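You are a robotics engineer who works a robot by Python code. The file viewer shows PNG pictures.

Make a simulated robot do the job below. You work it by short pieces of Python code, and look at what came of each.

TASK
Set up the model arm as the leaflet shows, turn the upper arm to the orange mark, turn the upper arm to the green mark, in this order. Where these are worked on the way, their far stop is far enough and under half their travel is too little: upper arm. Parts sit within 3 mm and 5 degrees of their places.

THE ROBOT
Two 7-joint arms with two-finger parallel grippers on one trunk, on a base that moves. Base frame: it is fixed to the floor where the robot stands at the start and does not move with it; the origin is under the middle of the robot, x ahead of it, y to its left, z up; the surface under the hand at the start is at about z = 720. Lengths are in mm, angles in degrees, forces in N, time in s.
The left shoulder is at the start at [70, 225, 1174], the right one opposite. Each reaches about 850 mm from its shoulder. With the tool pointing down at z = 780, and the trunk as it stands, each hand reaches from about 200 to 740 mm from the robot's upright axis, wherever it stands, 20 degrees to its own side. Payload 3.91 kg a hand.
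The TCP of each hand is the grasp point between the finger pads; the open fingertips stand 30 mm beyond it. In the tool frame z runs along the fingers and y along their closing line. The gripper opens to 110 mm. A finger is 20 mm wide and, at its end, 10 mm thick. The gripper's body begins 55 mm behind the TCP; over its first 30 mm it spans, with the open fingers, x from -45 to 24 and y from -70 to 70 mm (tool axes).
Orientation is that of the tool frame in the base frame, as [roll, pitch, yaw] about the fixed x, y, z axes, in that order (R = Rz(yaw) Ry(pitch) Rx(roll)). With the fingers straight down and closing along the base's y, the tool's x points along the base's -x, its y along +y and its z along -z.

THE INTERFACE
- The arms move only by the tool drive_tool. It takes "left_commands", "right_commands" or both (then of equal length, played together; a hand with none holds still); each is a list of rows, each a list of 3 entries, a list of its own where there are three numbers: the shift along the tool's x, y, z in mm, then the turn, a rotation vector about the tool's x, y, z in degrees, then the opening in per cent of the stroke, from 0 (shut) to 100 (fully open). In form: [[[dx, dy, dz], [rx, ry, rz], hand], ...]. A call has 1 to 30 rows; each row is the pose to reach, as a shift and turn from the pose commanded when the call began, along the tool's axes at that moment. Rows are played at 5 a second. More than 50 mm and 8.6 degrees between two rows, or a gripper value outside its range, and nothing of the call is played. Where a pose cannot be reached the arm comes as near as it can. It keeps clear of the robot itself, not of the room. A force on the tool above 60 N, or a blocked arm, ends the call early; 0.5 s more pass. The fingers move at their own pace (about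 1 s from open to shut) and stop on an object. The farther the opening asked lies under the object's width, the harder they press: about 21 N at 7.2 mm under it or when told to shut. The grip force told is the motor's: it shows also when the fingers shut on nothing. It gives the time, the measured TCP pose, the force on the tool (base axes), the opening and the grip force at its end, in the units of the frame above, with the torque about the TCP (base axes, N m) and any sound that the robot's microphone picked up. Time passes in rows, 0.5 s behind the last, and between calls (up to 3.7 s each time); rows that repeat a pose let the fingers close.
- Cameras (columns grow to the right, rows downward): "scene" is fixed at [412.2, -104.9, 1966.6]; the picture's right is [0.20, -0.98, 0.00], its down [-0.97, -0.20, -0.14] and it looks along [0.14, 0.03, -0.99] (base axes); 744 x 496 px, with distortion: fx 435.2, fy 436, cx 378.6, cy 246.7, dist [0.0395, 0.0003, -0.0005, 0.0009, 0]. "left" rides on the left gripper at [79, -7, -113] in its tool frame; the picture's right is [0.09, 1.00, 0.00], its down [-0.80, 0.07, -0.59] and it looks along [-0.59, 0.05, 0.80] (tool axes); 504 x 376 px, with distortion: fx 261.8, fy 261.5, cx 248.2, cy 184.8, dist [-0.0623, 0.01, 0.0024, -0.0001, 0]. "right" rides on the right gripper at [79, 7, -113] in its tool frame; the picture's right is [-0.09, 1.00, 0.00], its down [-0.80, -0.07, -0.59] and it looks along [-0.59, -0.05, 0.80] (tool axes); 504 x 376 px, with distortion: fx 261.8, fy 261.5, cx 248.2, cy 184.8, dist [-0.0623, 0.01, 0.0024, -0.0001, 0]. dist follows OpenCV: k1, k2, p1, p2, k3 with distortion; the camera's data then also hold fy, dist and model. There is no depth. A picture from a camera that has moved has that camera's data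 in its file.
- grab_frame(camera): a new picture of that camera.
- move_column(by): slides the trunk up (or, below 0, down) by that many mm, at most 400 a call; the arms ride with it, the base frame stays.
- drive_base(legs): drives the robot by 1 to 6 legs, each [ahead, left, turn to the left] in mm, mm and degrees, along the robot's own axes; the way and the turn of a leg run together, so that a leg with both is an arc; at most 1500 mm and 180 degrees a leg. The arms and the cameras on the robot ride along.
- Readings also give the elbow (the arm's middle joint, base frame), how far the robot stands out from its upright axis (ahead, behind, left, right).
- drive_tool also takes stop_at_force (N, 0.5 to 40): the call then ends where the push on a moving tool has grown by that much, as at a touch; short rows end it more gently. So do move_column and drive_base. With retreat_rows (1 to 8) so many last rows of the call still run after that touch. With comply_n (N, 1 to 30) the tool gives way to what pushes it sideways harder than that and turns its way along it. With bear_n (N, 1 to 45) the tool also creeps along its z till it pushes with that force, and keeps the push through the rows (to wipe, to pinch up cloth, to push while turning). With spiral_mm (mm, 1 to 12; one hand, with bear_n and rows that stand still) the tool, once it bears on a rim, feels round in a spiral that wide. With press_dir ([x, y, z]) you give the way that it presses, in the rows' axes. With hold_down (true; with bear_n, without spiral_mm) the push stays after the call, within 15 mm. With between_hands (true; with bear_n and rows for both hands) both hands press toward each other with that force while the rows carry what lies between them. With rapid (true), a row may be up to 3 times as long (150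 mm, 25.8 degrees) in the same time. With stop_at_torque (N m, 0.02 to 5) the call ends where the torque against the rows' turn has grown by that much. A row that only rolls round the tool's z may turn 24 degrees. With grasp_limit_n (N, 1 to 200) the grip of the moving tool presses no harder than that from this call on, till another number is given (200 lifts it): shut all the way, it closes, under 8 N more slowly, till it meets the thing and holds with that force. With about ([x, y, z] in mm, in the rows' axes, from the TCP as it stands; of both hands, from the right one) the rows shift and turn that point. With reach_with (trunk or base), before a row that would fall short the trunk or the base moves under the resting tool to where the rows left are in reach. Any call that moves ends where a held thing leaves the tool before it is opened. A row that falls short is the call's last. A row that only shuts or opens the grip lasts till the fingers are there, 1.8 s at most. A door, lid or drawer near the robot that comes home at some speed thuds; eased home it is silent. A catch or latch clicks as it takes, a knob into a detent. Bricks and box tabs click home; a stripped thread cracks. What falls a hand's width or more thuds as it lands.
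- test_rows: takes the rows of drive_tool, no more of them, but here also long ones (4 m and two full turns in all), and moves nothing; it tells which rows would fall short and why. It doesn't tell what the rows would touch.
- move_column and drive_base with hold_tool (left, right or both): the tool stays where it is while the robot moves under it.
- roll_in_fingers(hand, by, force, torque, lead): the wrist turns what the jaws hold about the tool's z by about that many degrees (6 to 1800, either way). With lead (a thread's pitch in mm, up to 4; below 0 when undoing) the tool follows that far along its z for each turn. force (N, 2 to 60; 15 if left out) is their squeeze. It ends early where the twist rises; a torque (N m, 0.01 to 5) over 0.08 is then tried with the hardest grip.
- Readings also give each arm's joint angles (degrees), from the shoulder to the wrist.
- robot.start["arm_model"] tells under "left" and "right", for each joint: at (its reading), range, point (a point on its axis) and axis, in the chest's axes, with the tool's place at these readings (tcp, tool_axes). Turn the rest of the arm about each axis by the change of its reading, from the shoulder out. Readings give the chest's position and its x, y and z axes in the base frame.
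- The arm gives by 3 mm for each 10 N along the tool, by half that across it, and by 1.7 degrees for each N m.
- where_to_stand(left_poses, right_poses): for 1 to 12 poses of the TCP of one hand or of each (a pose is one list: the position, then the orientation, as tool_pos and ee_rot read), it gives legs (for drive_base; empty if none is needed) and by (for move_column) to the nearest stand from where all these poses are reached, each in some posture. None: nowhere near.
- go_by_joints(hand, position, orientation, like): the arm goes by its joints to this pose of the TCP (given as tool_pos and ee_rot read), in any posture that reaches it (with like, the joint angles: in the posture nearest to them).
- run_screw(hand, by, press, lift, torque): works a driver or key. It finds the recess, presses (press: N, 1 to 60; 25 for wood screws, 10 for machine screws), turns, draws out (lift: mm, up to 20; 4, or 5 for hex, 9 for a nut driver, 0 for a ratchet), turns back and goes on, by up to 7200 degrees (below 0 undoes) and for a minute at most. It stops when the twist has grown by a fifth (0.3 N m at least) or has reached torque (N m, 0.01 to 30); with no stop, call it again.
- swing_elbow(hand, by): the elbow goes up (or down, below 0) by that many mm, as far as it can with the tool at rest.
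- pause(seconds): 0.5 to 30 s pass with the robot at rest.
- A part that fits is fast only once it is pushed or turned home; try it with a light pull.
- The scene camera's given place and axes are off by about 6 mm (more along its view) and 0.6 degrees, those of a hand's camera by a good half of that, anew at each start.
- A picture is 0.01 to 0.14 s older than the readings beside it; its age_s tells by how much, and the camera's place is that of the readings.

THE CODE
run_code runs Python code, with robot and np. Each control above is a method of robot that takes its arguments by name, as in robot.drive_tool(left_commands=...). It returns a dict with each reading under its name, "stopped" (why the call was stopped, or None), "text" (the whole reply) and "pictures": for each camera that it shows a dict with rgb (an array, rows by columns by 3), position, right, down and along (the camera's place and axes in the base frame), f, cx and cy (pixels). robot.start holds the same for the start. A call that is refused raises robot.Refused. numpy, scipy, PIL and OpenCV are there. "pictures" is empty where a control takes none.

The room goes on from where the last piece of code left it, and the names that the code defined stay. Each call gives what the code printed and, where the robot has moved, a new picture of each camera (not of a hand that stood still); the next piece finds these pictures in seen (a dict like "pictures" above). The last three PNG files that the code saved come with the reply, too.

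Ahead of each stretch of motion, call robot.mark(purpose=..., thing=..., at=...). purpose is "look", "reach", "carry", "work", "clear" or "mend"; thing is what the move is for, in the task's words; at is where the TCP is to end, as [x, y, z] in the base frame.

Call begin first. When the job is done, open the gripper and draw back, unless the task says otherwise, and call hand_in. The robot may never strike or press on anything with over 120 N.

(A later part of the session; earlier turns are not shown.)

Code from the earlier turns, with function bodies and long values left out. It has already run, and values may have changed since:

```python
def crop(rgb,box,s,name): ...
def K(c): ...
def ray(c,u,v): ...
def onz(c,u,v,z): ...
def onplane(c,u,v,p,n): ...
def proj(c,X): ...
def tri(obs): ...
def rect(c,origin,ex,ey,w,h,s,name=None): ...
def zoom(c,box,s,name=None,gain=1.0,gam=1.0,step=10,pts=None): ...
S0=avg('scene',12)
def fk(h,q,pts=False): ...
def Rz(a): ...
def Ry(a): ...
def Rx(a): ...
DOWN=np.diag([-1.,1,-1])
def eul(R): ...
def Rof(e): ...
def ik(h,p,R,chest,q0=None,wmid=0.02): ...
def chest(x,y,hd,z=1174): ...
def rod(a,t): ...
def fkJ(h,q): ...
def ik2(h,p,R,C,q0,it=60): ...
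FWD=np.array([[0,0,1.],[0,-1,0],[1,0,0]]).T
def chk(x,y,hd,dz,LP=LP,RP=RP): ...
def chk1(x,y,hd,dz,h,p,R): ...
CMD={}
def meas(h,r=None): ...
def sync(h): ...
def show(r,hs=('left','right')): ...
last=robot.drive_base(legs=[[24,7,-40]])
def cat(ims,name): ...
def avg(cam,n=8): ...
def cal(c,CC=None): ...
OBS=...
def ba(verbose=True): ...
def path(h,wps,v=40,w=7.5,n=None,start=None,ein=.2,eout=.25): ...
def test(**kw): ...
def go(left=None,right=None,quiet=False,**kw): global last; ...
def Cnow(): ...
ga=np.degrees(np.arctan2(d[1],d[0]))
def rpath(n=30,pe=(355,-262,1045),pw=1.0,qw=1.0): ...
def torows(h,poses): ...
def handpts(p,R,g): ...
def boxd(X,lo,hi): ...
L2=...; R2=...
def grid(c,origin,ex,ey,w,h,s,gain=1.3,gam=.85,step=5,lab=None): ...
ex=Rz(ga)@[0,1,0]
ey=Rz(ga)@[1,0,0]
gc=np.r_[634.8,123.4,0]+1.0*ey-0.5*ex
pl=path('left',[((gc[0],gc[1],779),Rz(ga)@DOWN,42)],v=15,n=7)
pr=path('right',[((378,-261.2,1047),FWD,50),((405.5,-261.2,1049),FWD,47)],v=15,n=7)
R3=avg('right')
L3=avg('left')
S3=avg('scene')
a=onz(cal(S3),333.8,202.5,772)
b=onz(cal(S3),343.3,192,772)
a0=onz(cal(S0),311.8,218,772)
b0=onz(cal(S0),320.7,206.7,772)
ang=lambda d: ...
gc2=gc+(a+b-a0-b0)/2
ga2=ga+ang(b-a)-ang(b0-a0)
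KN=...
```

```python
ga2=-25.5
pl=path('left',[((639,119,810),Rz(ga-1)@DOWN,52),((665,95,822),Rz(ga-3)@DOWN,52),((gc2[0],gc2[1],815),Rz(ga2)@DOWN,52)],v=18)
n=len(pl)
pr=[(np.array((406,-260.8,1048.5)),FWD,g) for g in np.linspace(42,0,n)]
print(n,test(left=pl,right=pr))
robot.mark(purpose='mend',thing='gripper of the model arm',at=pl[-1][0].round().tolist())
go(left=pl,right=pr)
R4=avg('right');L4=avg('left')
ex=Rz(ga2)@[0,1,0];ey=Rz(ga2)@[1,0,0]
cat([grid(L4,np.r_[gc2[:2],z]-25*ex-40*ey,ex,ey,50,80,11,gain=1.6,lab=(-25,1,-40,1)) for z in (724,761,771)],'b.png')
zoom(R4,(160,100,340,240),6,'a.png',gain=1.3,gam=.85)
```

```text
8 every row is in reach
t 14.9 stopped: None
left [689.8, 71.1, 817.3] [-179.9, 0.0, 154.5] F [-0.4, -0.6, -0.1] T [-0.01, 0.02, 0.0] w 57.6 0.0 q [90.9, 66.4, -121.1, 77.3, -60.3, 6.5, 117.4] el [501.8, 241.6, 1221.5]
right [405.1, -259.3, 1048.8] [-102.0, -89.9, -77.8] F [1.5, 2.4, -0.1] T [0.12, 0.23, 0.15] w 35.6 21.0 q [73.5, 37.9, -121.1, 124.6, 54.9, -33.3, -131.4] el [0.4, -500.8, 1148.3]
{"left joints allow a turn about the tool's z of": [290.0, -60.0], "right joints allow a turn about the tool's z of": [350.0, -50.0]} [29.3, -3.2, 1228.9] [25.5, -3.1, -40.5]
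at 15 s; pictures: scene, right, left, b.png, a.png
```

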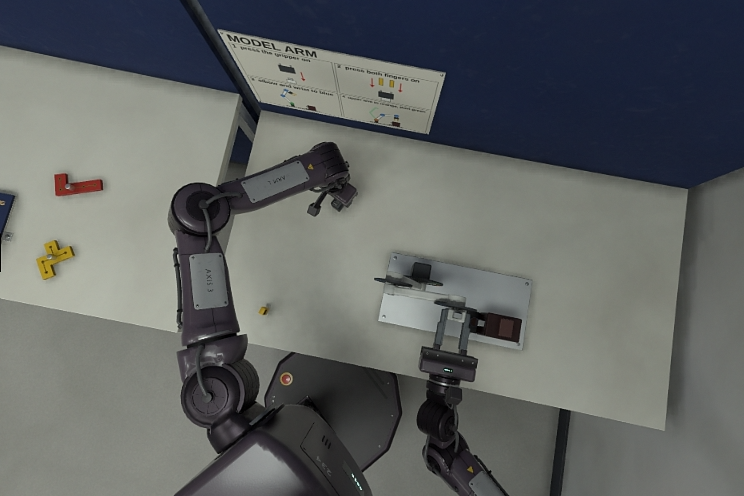

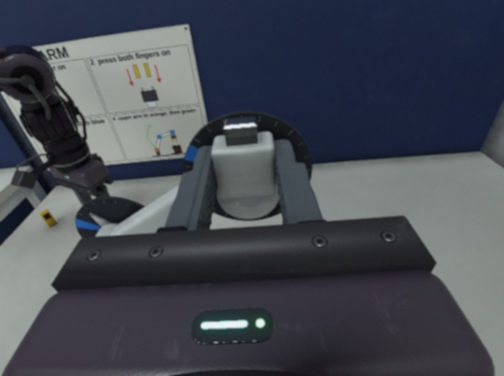

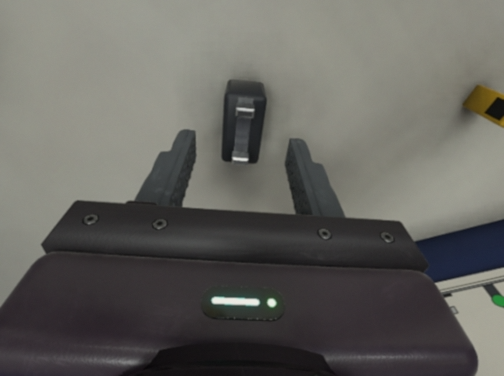

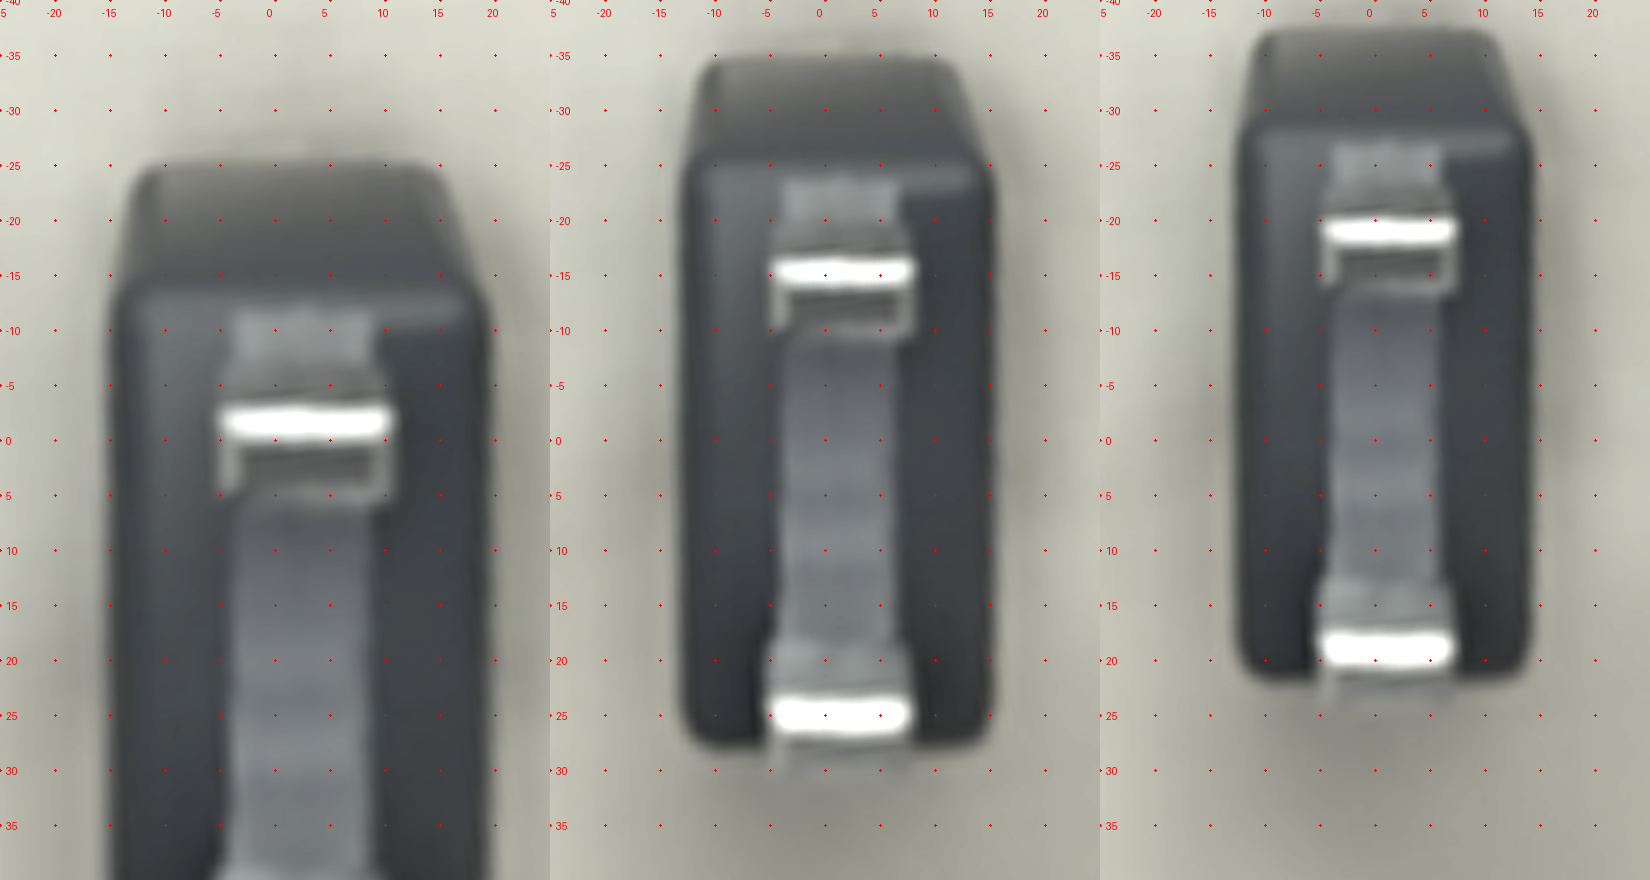

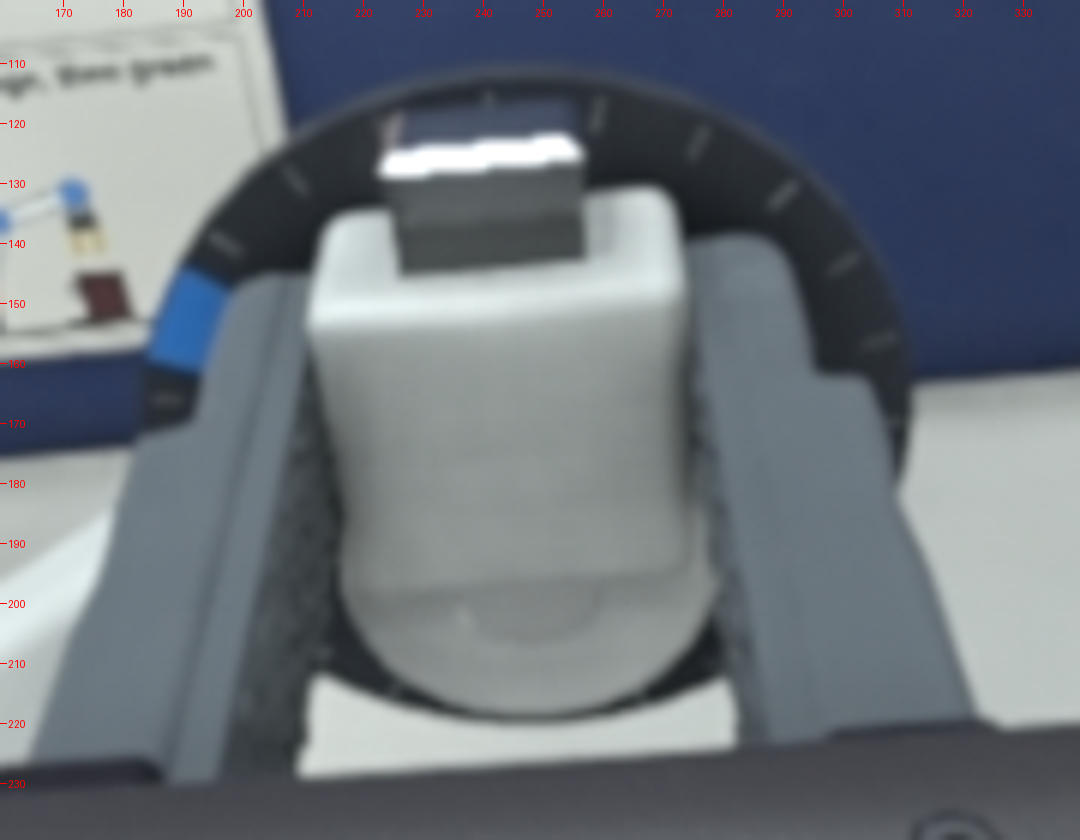

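```python
g3=gc2+1.3*ex+1.0*ey;g3[2]=771.5
pl=path('left',[(g3,Rz(ga2)@DOWN,46)],v=12)
pl+=[(g3,Rz(ga2)@DOWN,0)]
robot.mark(purpose='reach',thing='gripper of the model arm',at=g3.round().tolist())
go(left=pl)
L5=avg('left')
zoom(L5,(170,80,320,220),7,'a.png',gain=1.6,gam=.8)
p,R=meas('left');ex=R[:,1];ey=-R[:,0]
cat([grid(L5,p+R[:,2]*z-25*ex-40*ey,ex,ey,50,80,11,gain=1.6,lab=(-25,1,-40,1)) for z in (49,12,2)],'b.png')
```

```text
t 17.2 stopped: None
left [690.2, 72.2, 772.5] [-179.9, -0.1, 154.5] F [-2.0, -0.5, 1.2] T [0.03, 0.01, 0.01] w 29.2 20.9 q [83.6, 62.7, -120.9, 71.9, -54.0, 7.7, 117.4] el [505.5, 223.6, 1200.7]
right [405.1, -259.4, 1048.8] [-141.9, -89.8, -37.9] F [2.7, 1.5, -0.7] T [0.16, 0.08, 0.3] w 35.6 20.8 q [73.6, 38.0, -121.1, 124.6, 54.7, -33.3, -131.2] el [1.6, -503.8, 1150.6]
{"left joints allow a turn about the tool's z of": [300.0, -60.0]} [29.1, -3.4, 1228.9] [25.5, -3.1, -40.5]
at 17 s; pictures: scene, right, left, a.png, b.png
```

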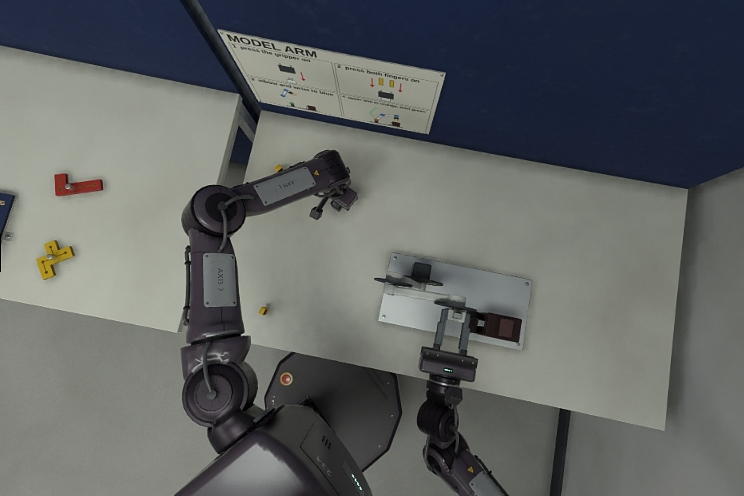

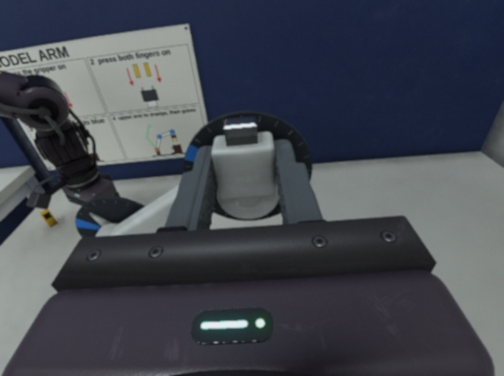

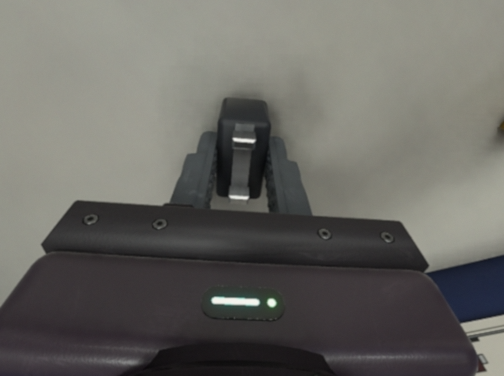

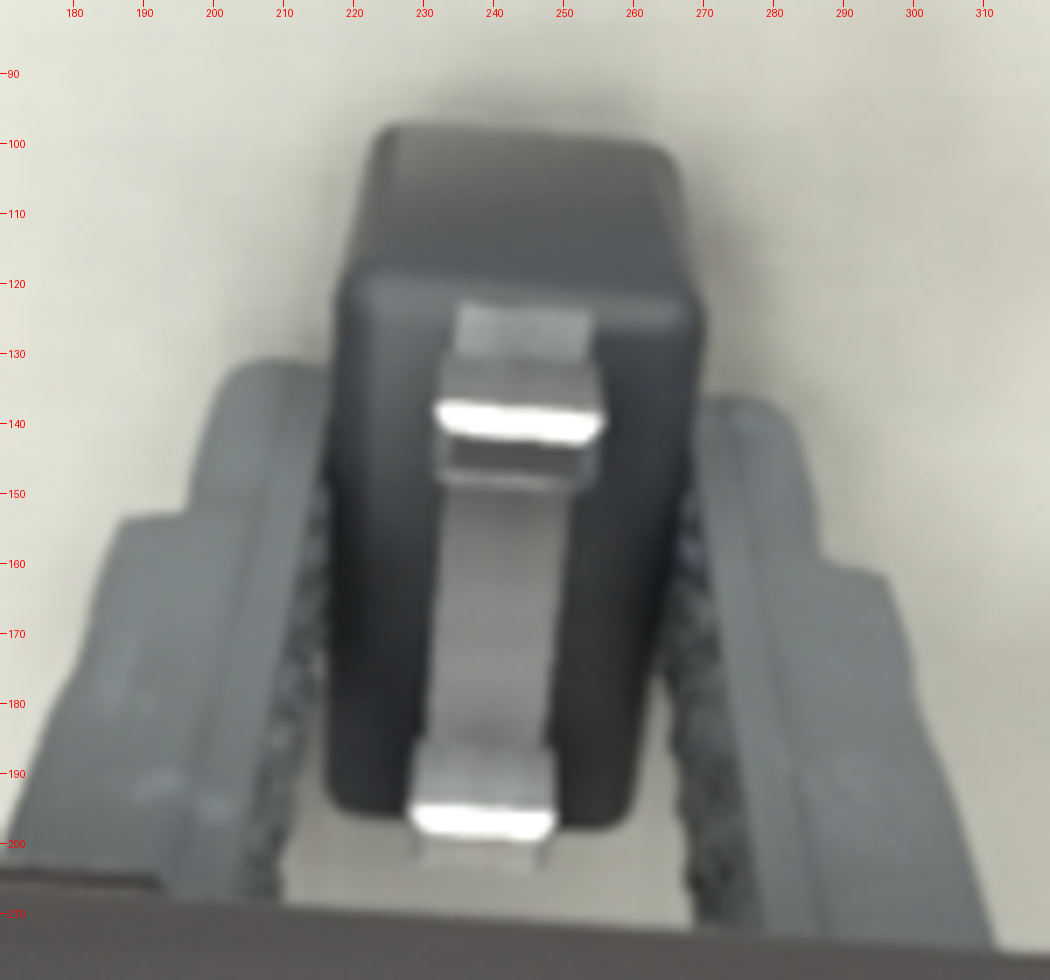

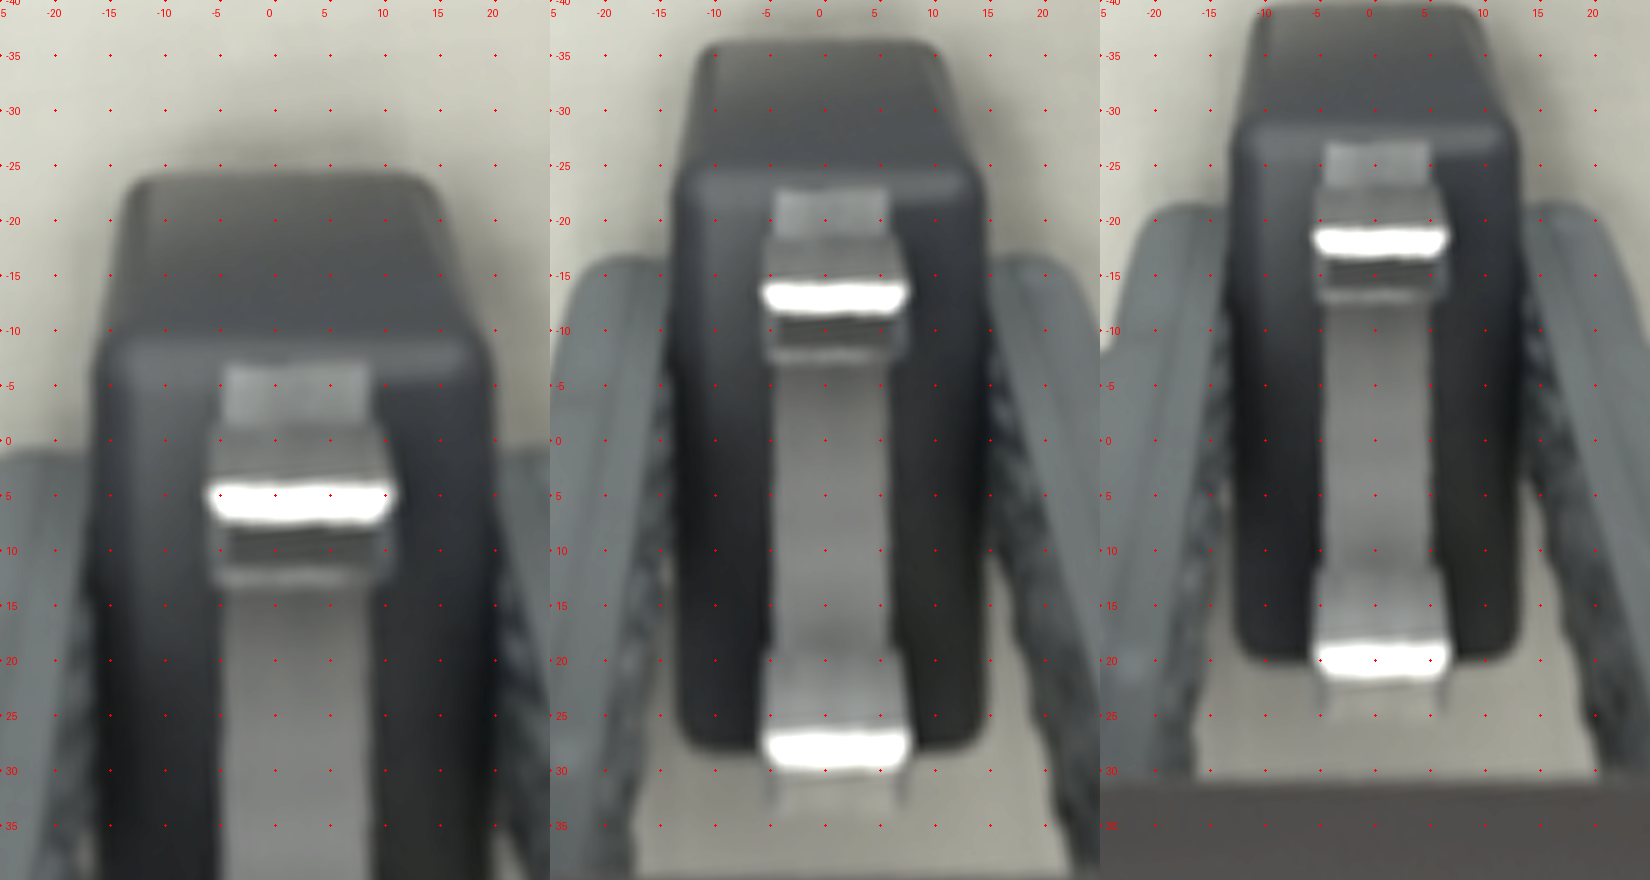

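```python
RP_=Rz(-89.7)@DOWN
pl=path('left',[((684,64,830),Rz(-27)@DOWN,0),((590,-90,1080),Rz(-55)@DOWN,0),((500,-205,1160),Rz(-78)@DOWN,0),((442,-250,1160),Rz(-88)@DOWN,0),((428,-258,1142),RP_,0)],v=36,eout=.35)
tx=test(left=pl);print(len(pl),tx)
if tx.startswith('every'):
    robot.mark(purpose='carry',thing='gripper of the model arm',at=[428,-258,1142])
    go(left=pl)
    R6=avg('right');L6=avg('left')
    zoom(R6,(160,0,330,170),6,'a.png',gain=1.5,gam=.8)
    zoom(L6,(160,40,330,210),6,'b.png',gain=1.4,gam=.8)
```

```text
23 every row is in reach
t 22.6 stopped: None
left [427.3, -257.0, 1144.4] [180.0, -0.2, 90.5] F [0.0, 0.8, -0.7] T [-0.01, -0.01, 0.02] w 29.2 21.0 q [139.9, 15.3, -121.8, 96.7, -69.0, 45.3, 116.8] el [417.2, 43.9, 1447.8]
right [405.1, -259.7, 1048.8] [-122.4, -89.8, -57.5] F [1.2, 2.0, 0.1] T [-0.09, -0.07, -0.21] w 35.6 20.5 q [73.6, 37.8, -121.0, 124.6, 54.6, -33.5, -131.2] el [1.1, -499.8, 1149.0]
{"left joints allow a turn about the tool's z of": [310.0, -60.0]} [28.8, -4.8, 1228.0] [25.5, -3.1, -40.5]
at 23 s; pictures: scene, right, left, a.png, b.png
```

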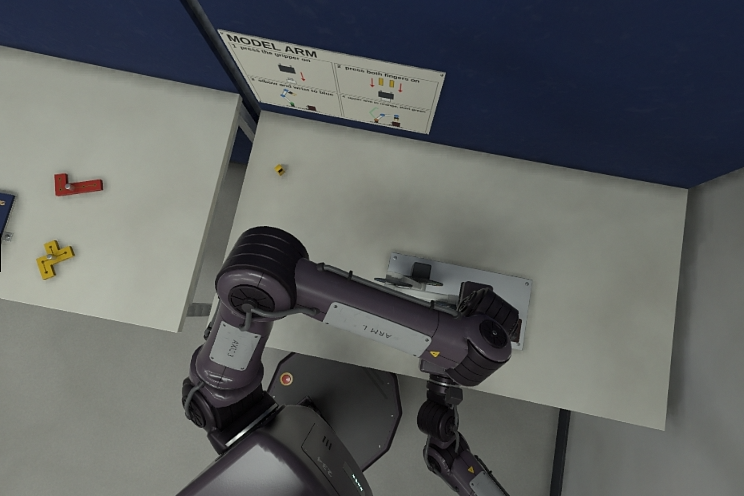

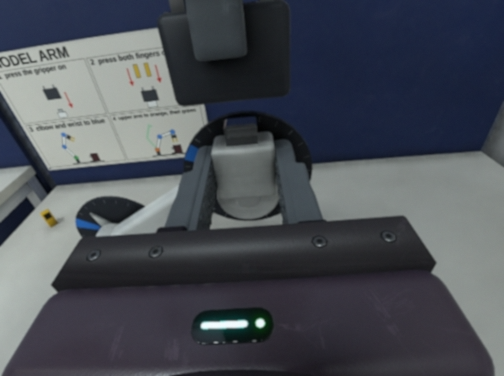

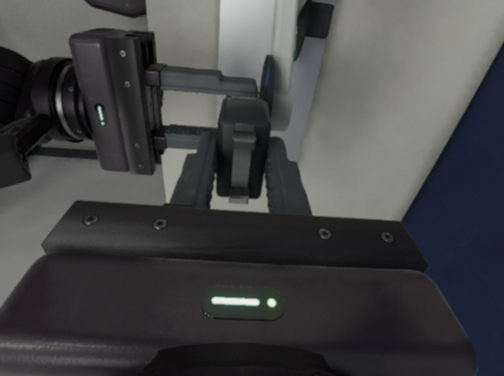

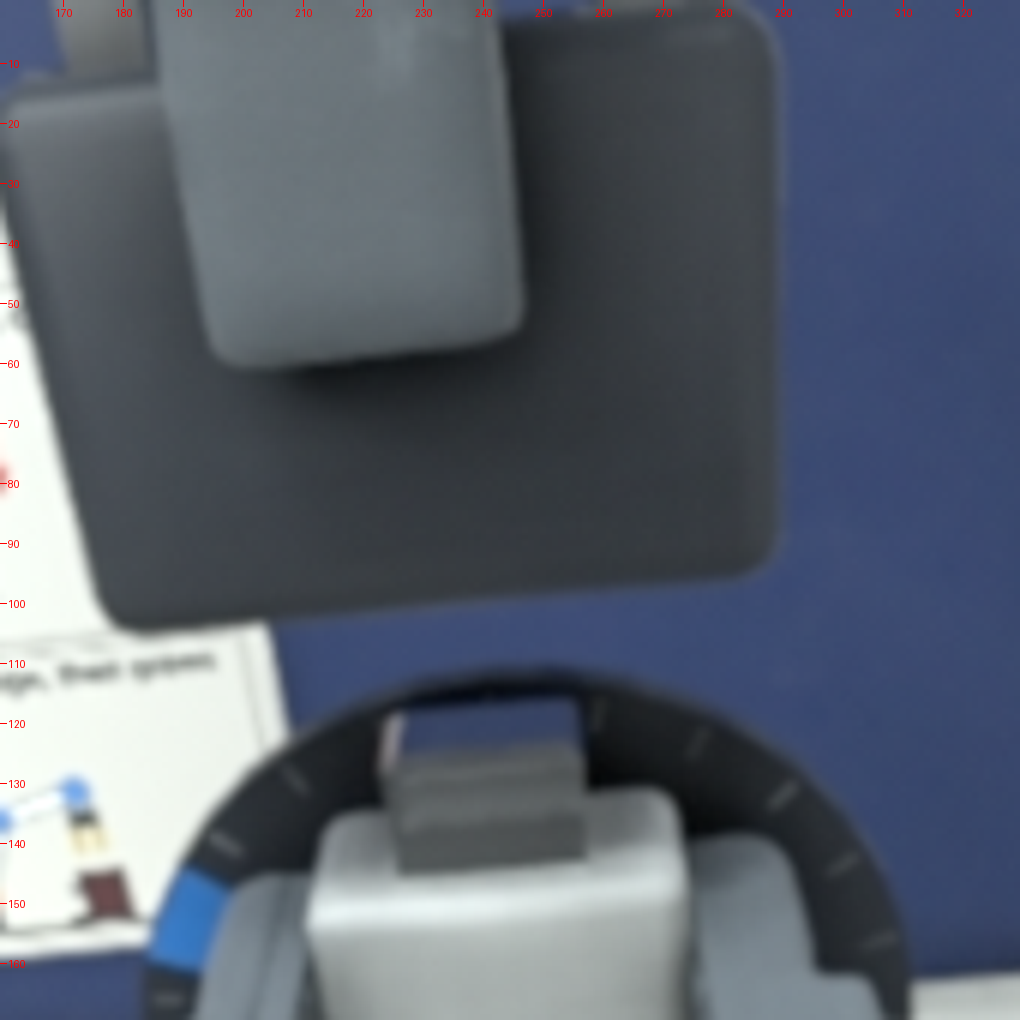

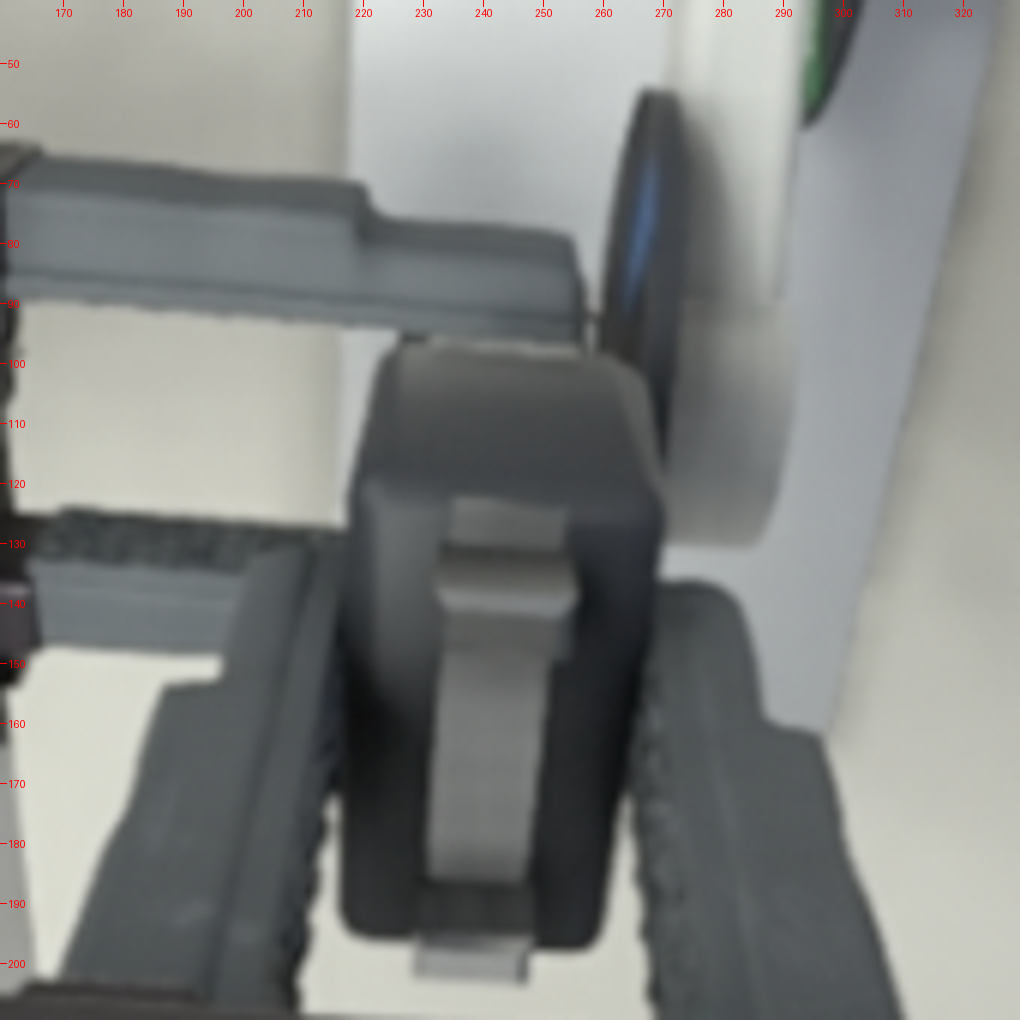

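```python
cat([grid(R6,(413,-225,1140),(0,-1,0),(0,0,-1),70,95,11,gain=1.6),grid(R6,(422,-225,1140),(0,-1,0),(0,0,-1),70,95,11,gain=1.6)],'a.png')
cat([grid(L6,(400,-210,1062),(1,0,0),(0,-1,0),65,50,12,gain=1.4),grid(L6,(400,-210,1094),(1,0,0),(0,-1,0),65,50,12,gain=1.4)],'b.png')
```

```text
at 23 s; pictures: a.png, b.png
```

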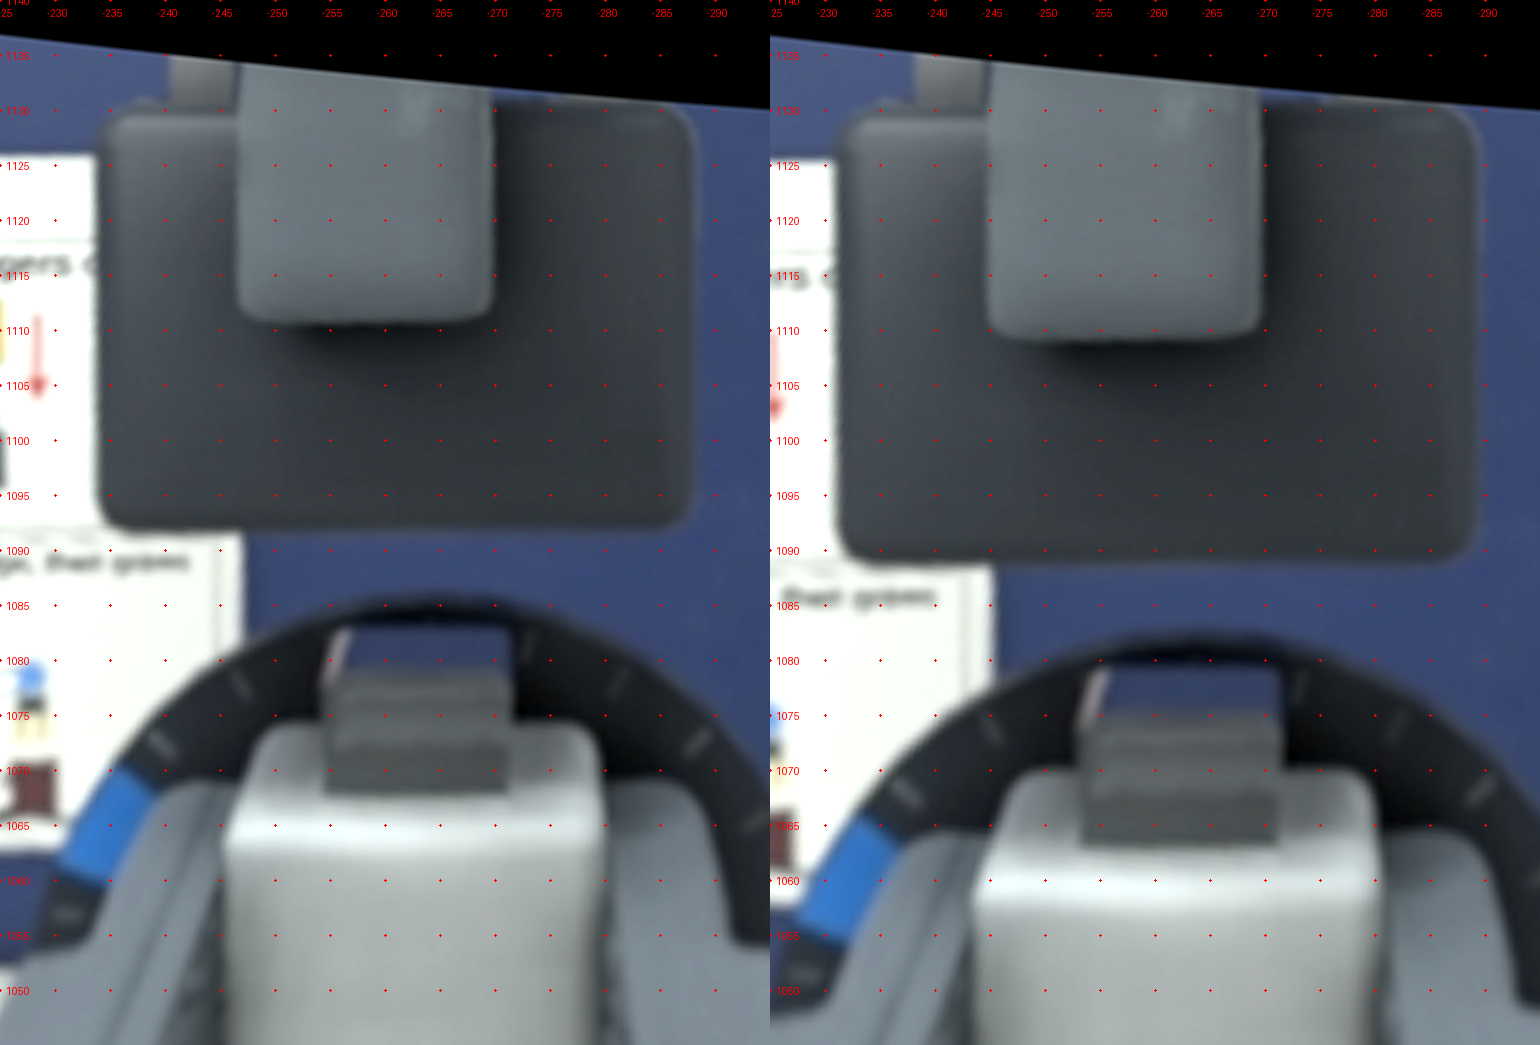

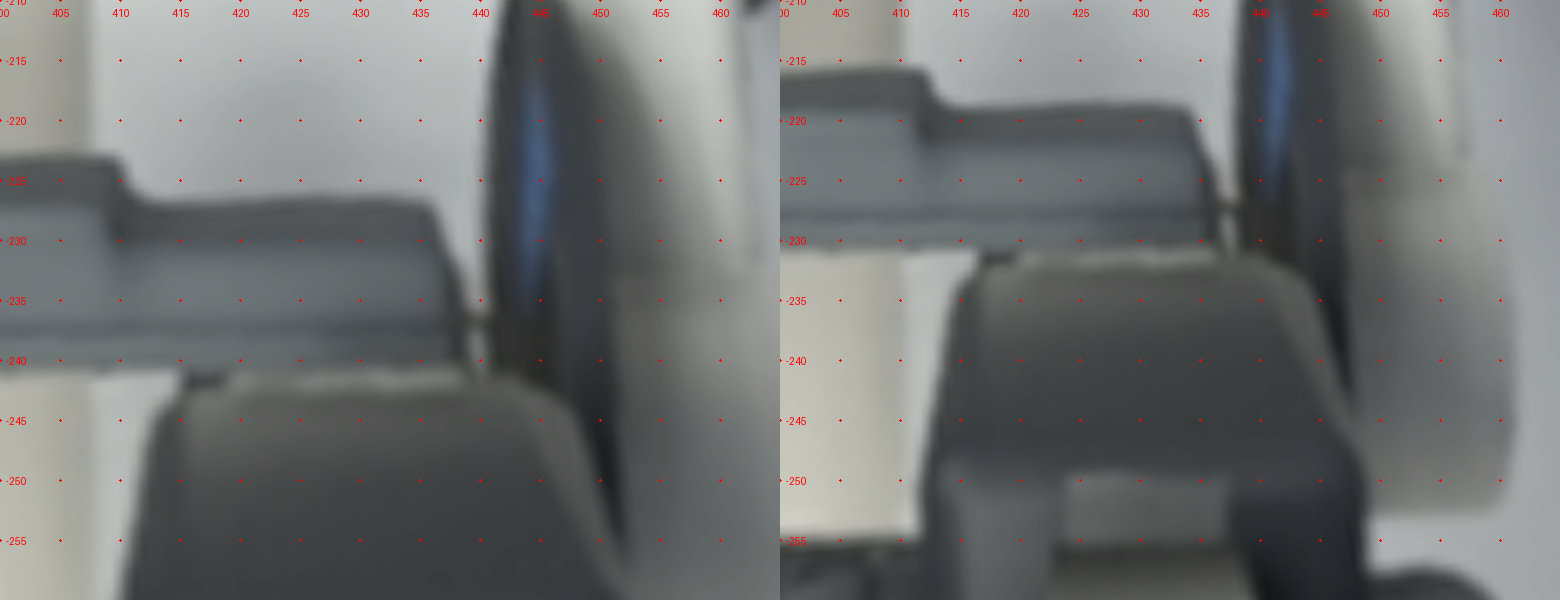

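```python
p0=CMD['left'][0].copy()
pl=[(p0+[0,-1.3*min(1,d/8),-d],RP_,0) for d in (4,8,11,13,15,17,19,21)]
robot.mark(purpose='carry',thing='gripper of the model arm',at=pl[-1][0].round().tolist())
go(left=pl,stop_at_force=4)
def look(zb=1094,xs=(413,422),top=1140):
    global RR,LL
    RR=avg('right');LL=avg('left')
    cat([grid(RR,(x,-225,top),(0,-1,0),(0,0,-1),70,95,11,gain=1.6) for x in xs],'a.png')
    cat([grid(LL,(400,-210,z),(1,0,0),(0,-1,0),65,50,12,gain=1.4) for z in (1062,zb)],'b.png')
look(last['left_tool_pos'][2]-51)
```

```text
t 24.7 stopped: None
left [427.7, -259.5, 1122.4] [180.0, -0.1, 90.5] F [-0.7, -0.2, -0.2] T [-0.04, 0.01, -0.05] w 29.2 21.0 q [137.2, 15.8, -121.7, 97.9, -67.6, 42.2, 118.3] el [425.9, 41.8, 1434.7]
right [405.1, -259.8, 1048.8] [-131.3, -89.8, -48.4] F [3.7, 2.5, -1.3] T [0.18, 0.17, 0.27] w 35.6 20.5 q [73.6, 37.8, -121.0, 124.7, 54.6, -33.5, -131.2] el [1.1, -499.8, 1149.0]
{"left joints allow a turn about the tool's z of": [310.0, -60.0]} [28.8, -4.9, 1228.0] [25.5, -3.1, -40.5]
at 25 s; pictures: scene, right, left, a.png, b.png
```

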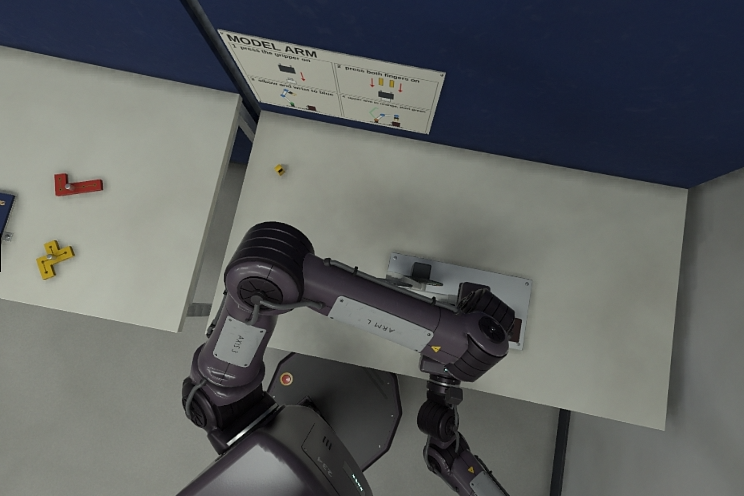

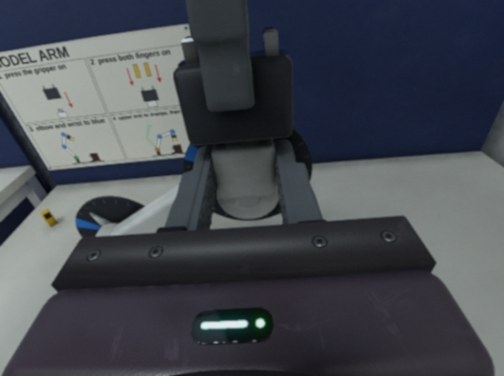

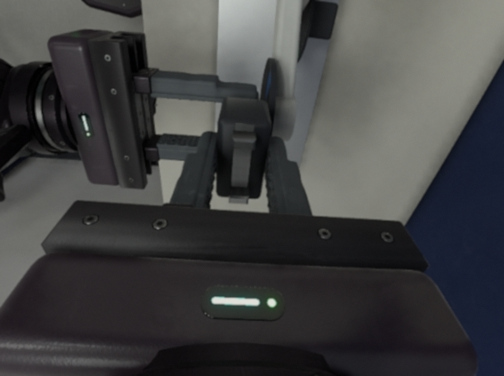

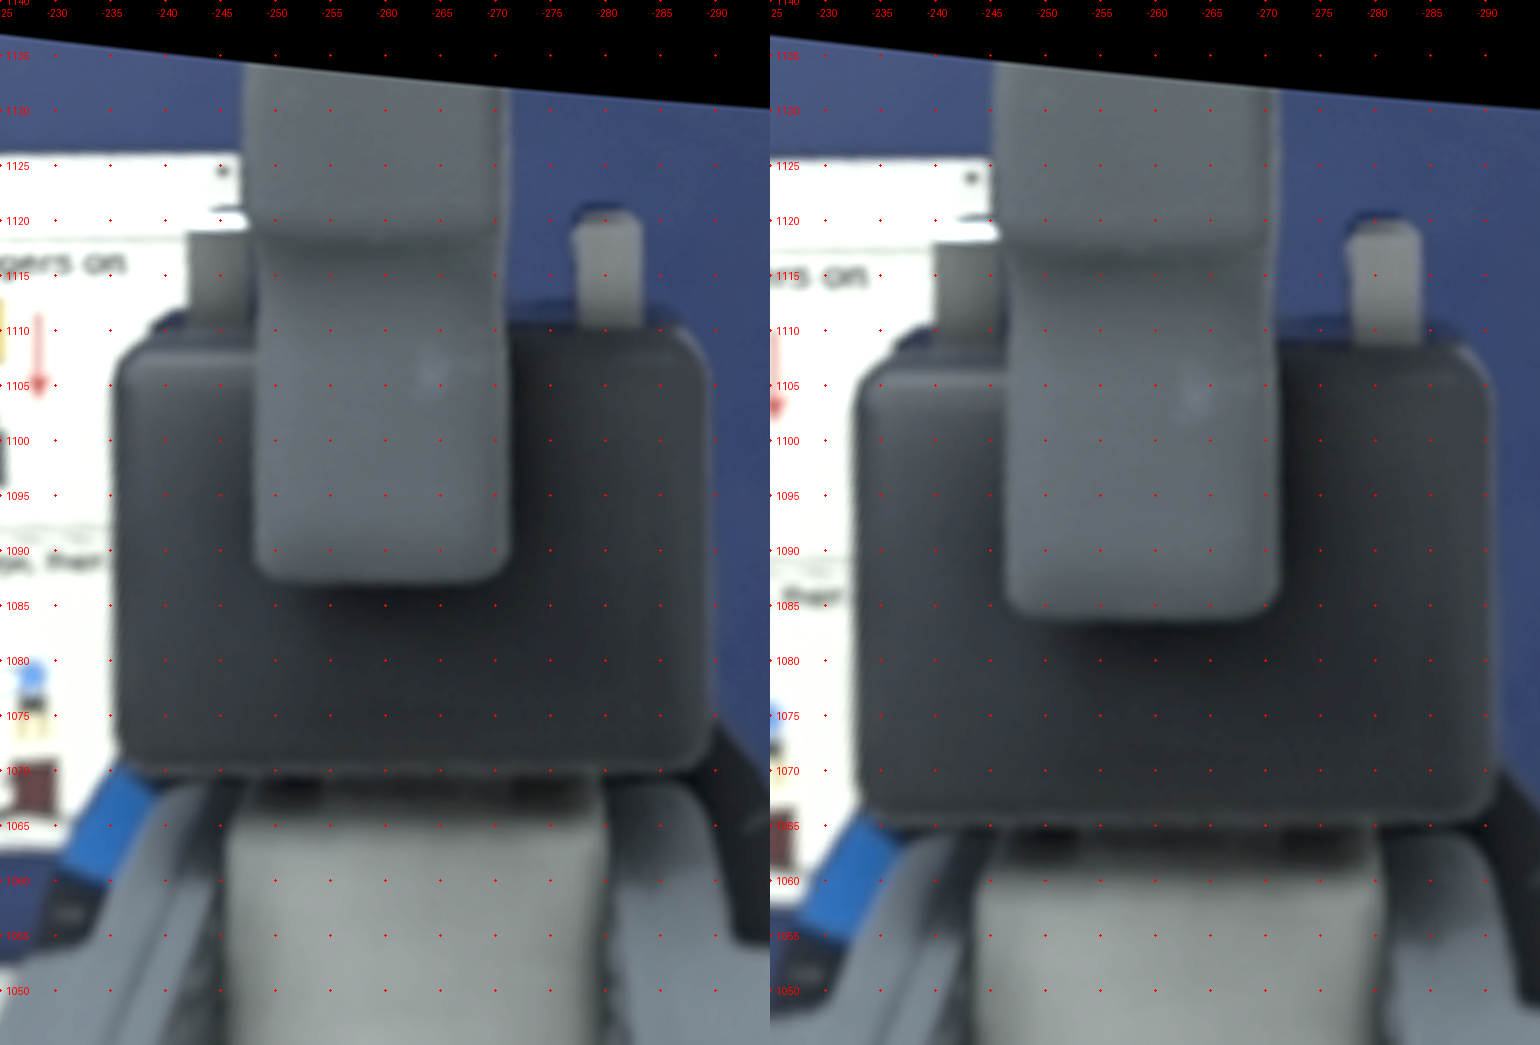

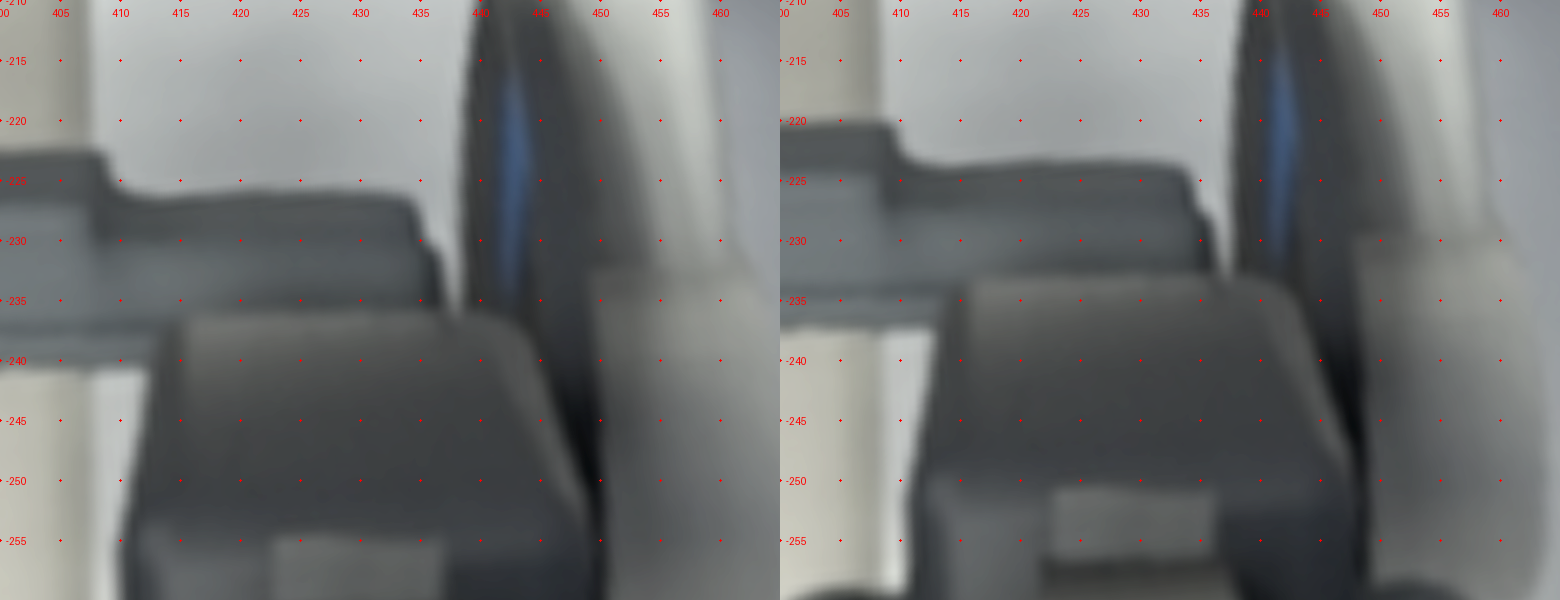

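```python
p0=CMD['left'][0].copy()
pl=[(p0+[0,0,-d],RP_,0) for d in np.arange(2,15.1,1.3)]
robot.mark(purpose='work',thing='gripper of the model arm',at=(p0+[0,0,-6]).round().tolist())
go(left=pl,stop_at_force=20)
look(last['left_tool_pos'][2]-51)
```

```text
t 27.6 stopped: stopped in row 11 (left hand): the force on the tool changed by as much as was asked; the commanded pose now lies on the row's line, as far along as the tool got
left [427.8, -259.5, 1115.8] [179.9, 0.0, 90.5] F [0.2, -0.4, -0.5] T [-0.09, -0.05, 0.0] w 29.2 21.5 q [136.4, 16.1, -121.5, 98.2, -67.6, 41.1, 118.6] el [427.3, 38.7, 1429.2]
right [405.2, -261.3, 1048.2] [-174.1, -89.9, -5.8] F [0.7, 3.7, -0.3] T [0.04, 0.07, 0.16] w 35.6 20.6 q [73.7, 37.8, -121.0, 124.6, 54.4, -33.5, -131.2] el [1.1, -499.8, 1149.0]
{"left joints allow a turn about the tool's z of": [310.0, -60.0], 'heard': 'snap', 'stopped in row 11 (left hand)': "the force on the tool changed by as much as was asked; the commanded pose now lies on the row's line, as far along as the tool got"} [28.4, -4.2, 1227.8] [25.4, -3.1, -40.5]
at 28 s; pictures: scene, right, left, a.png, b.png
```

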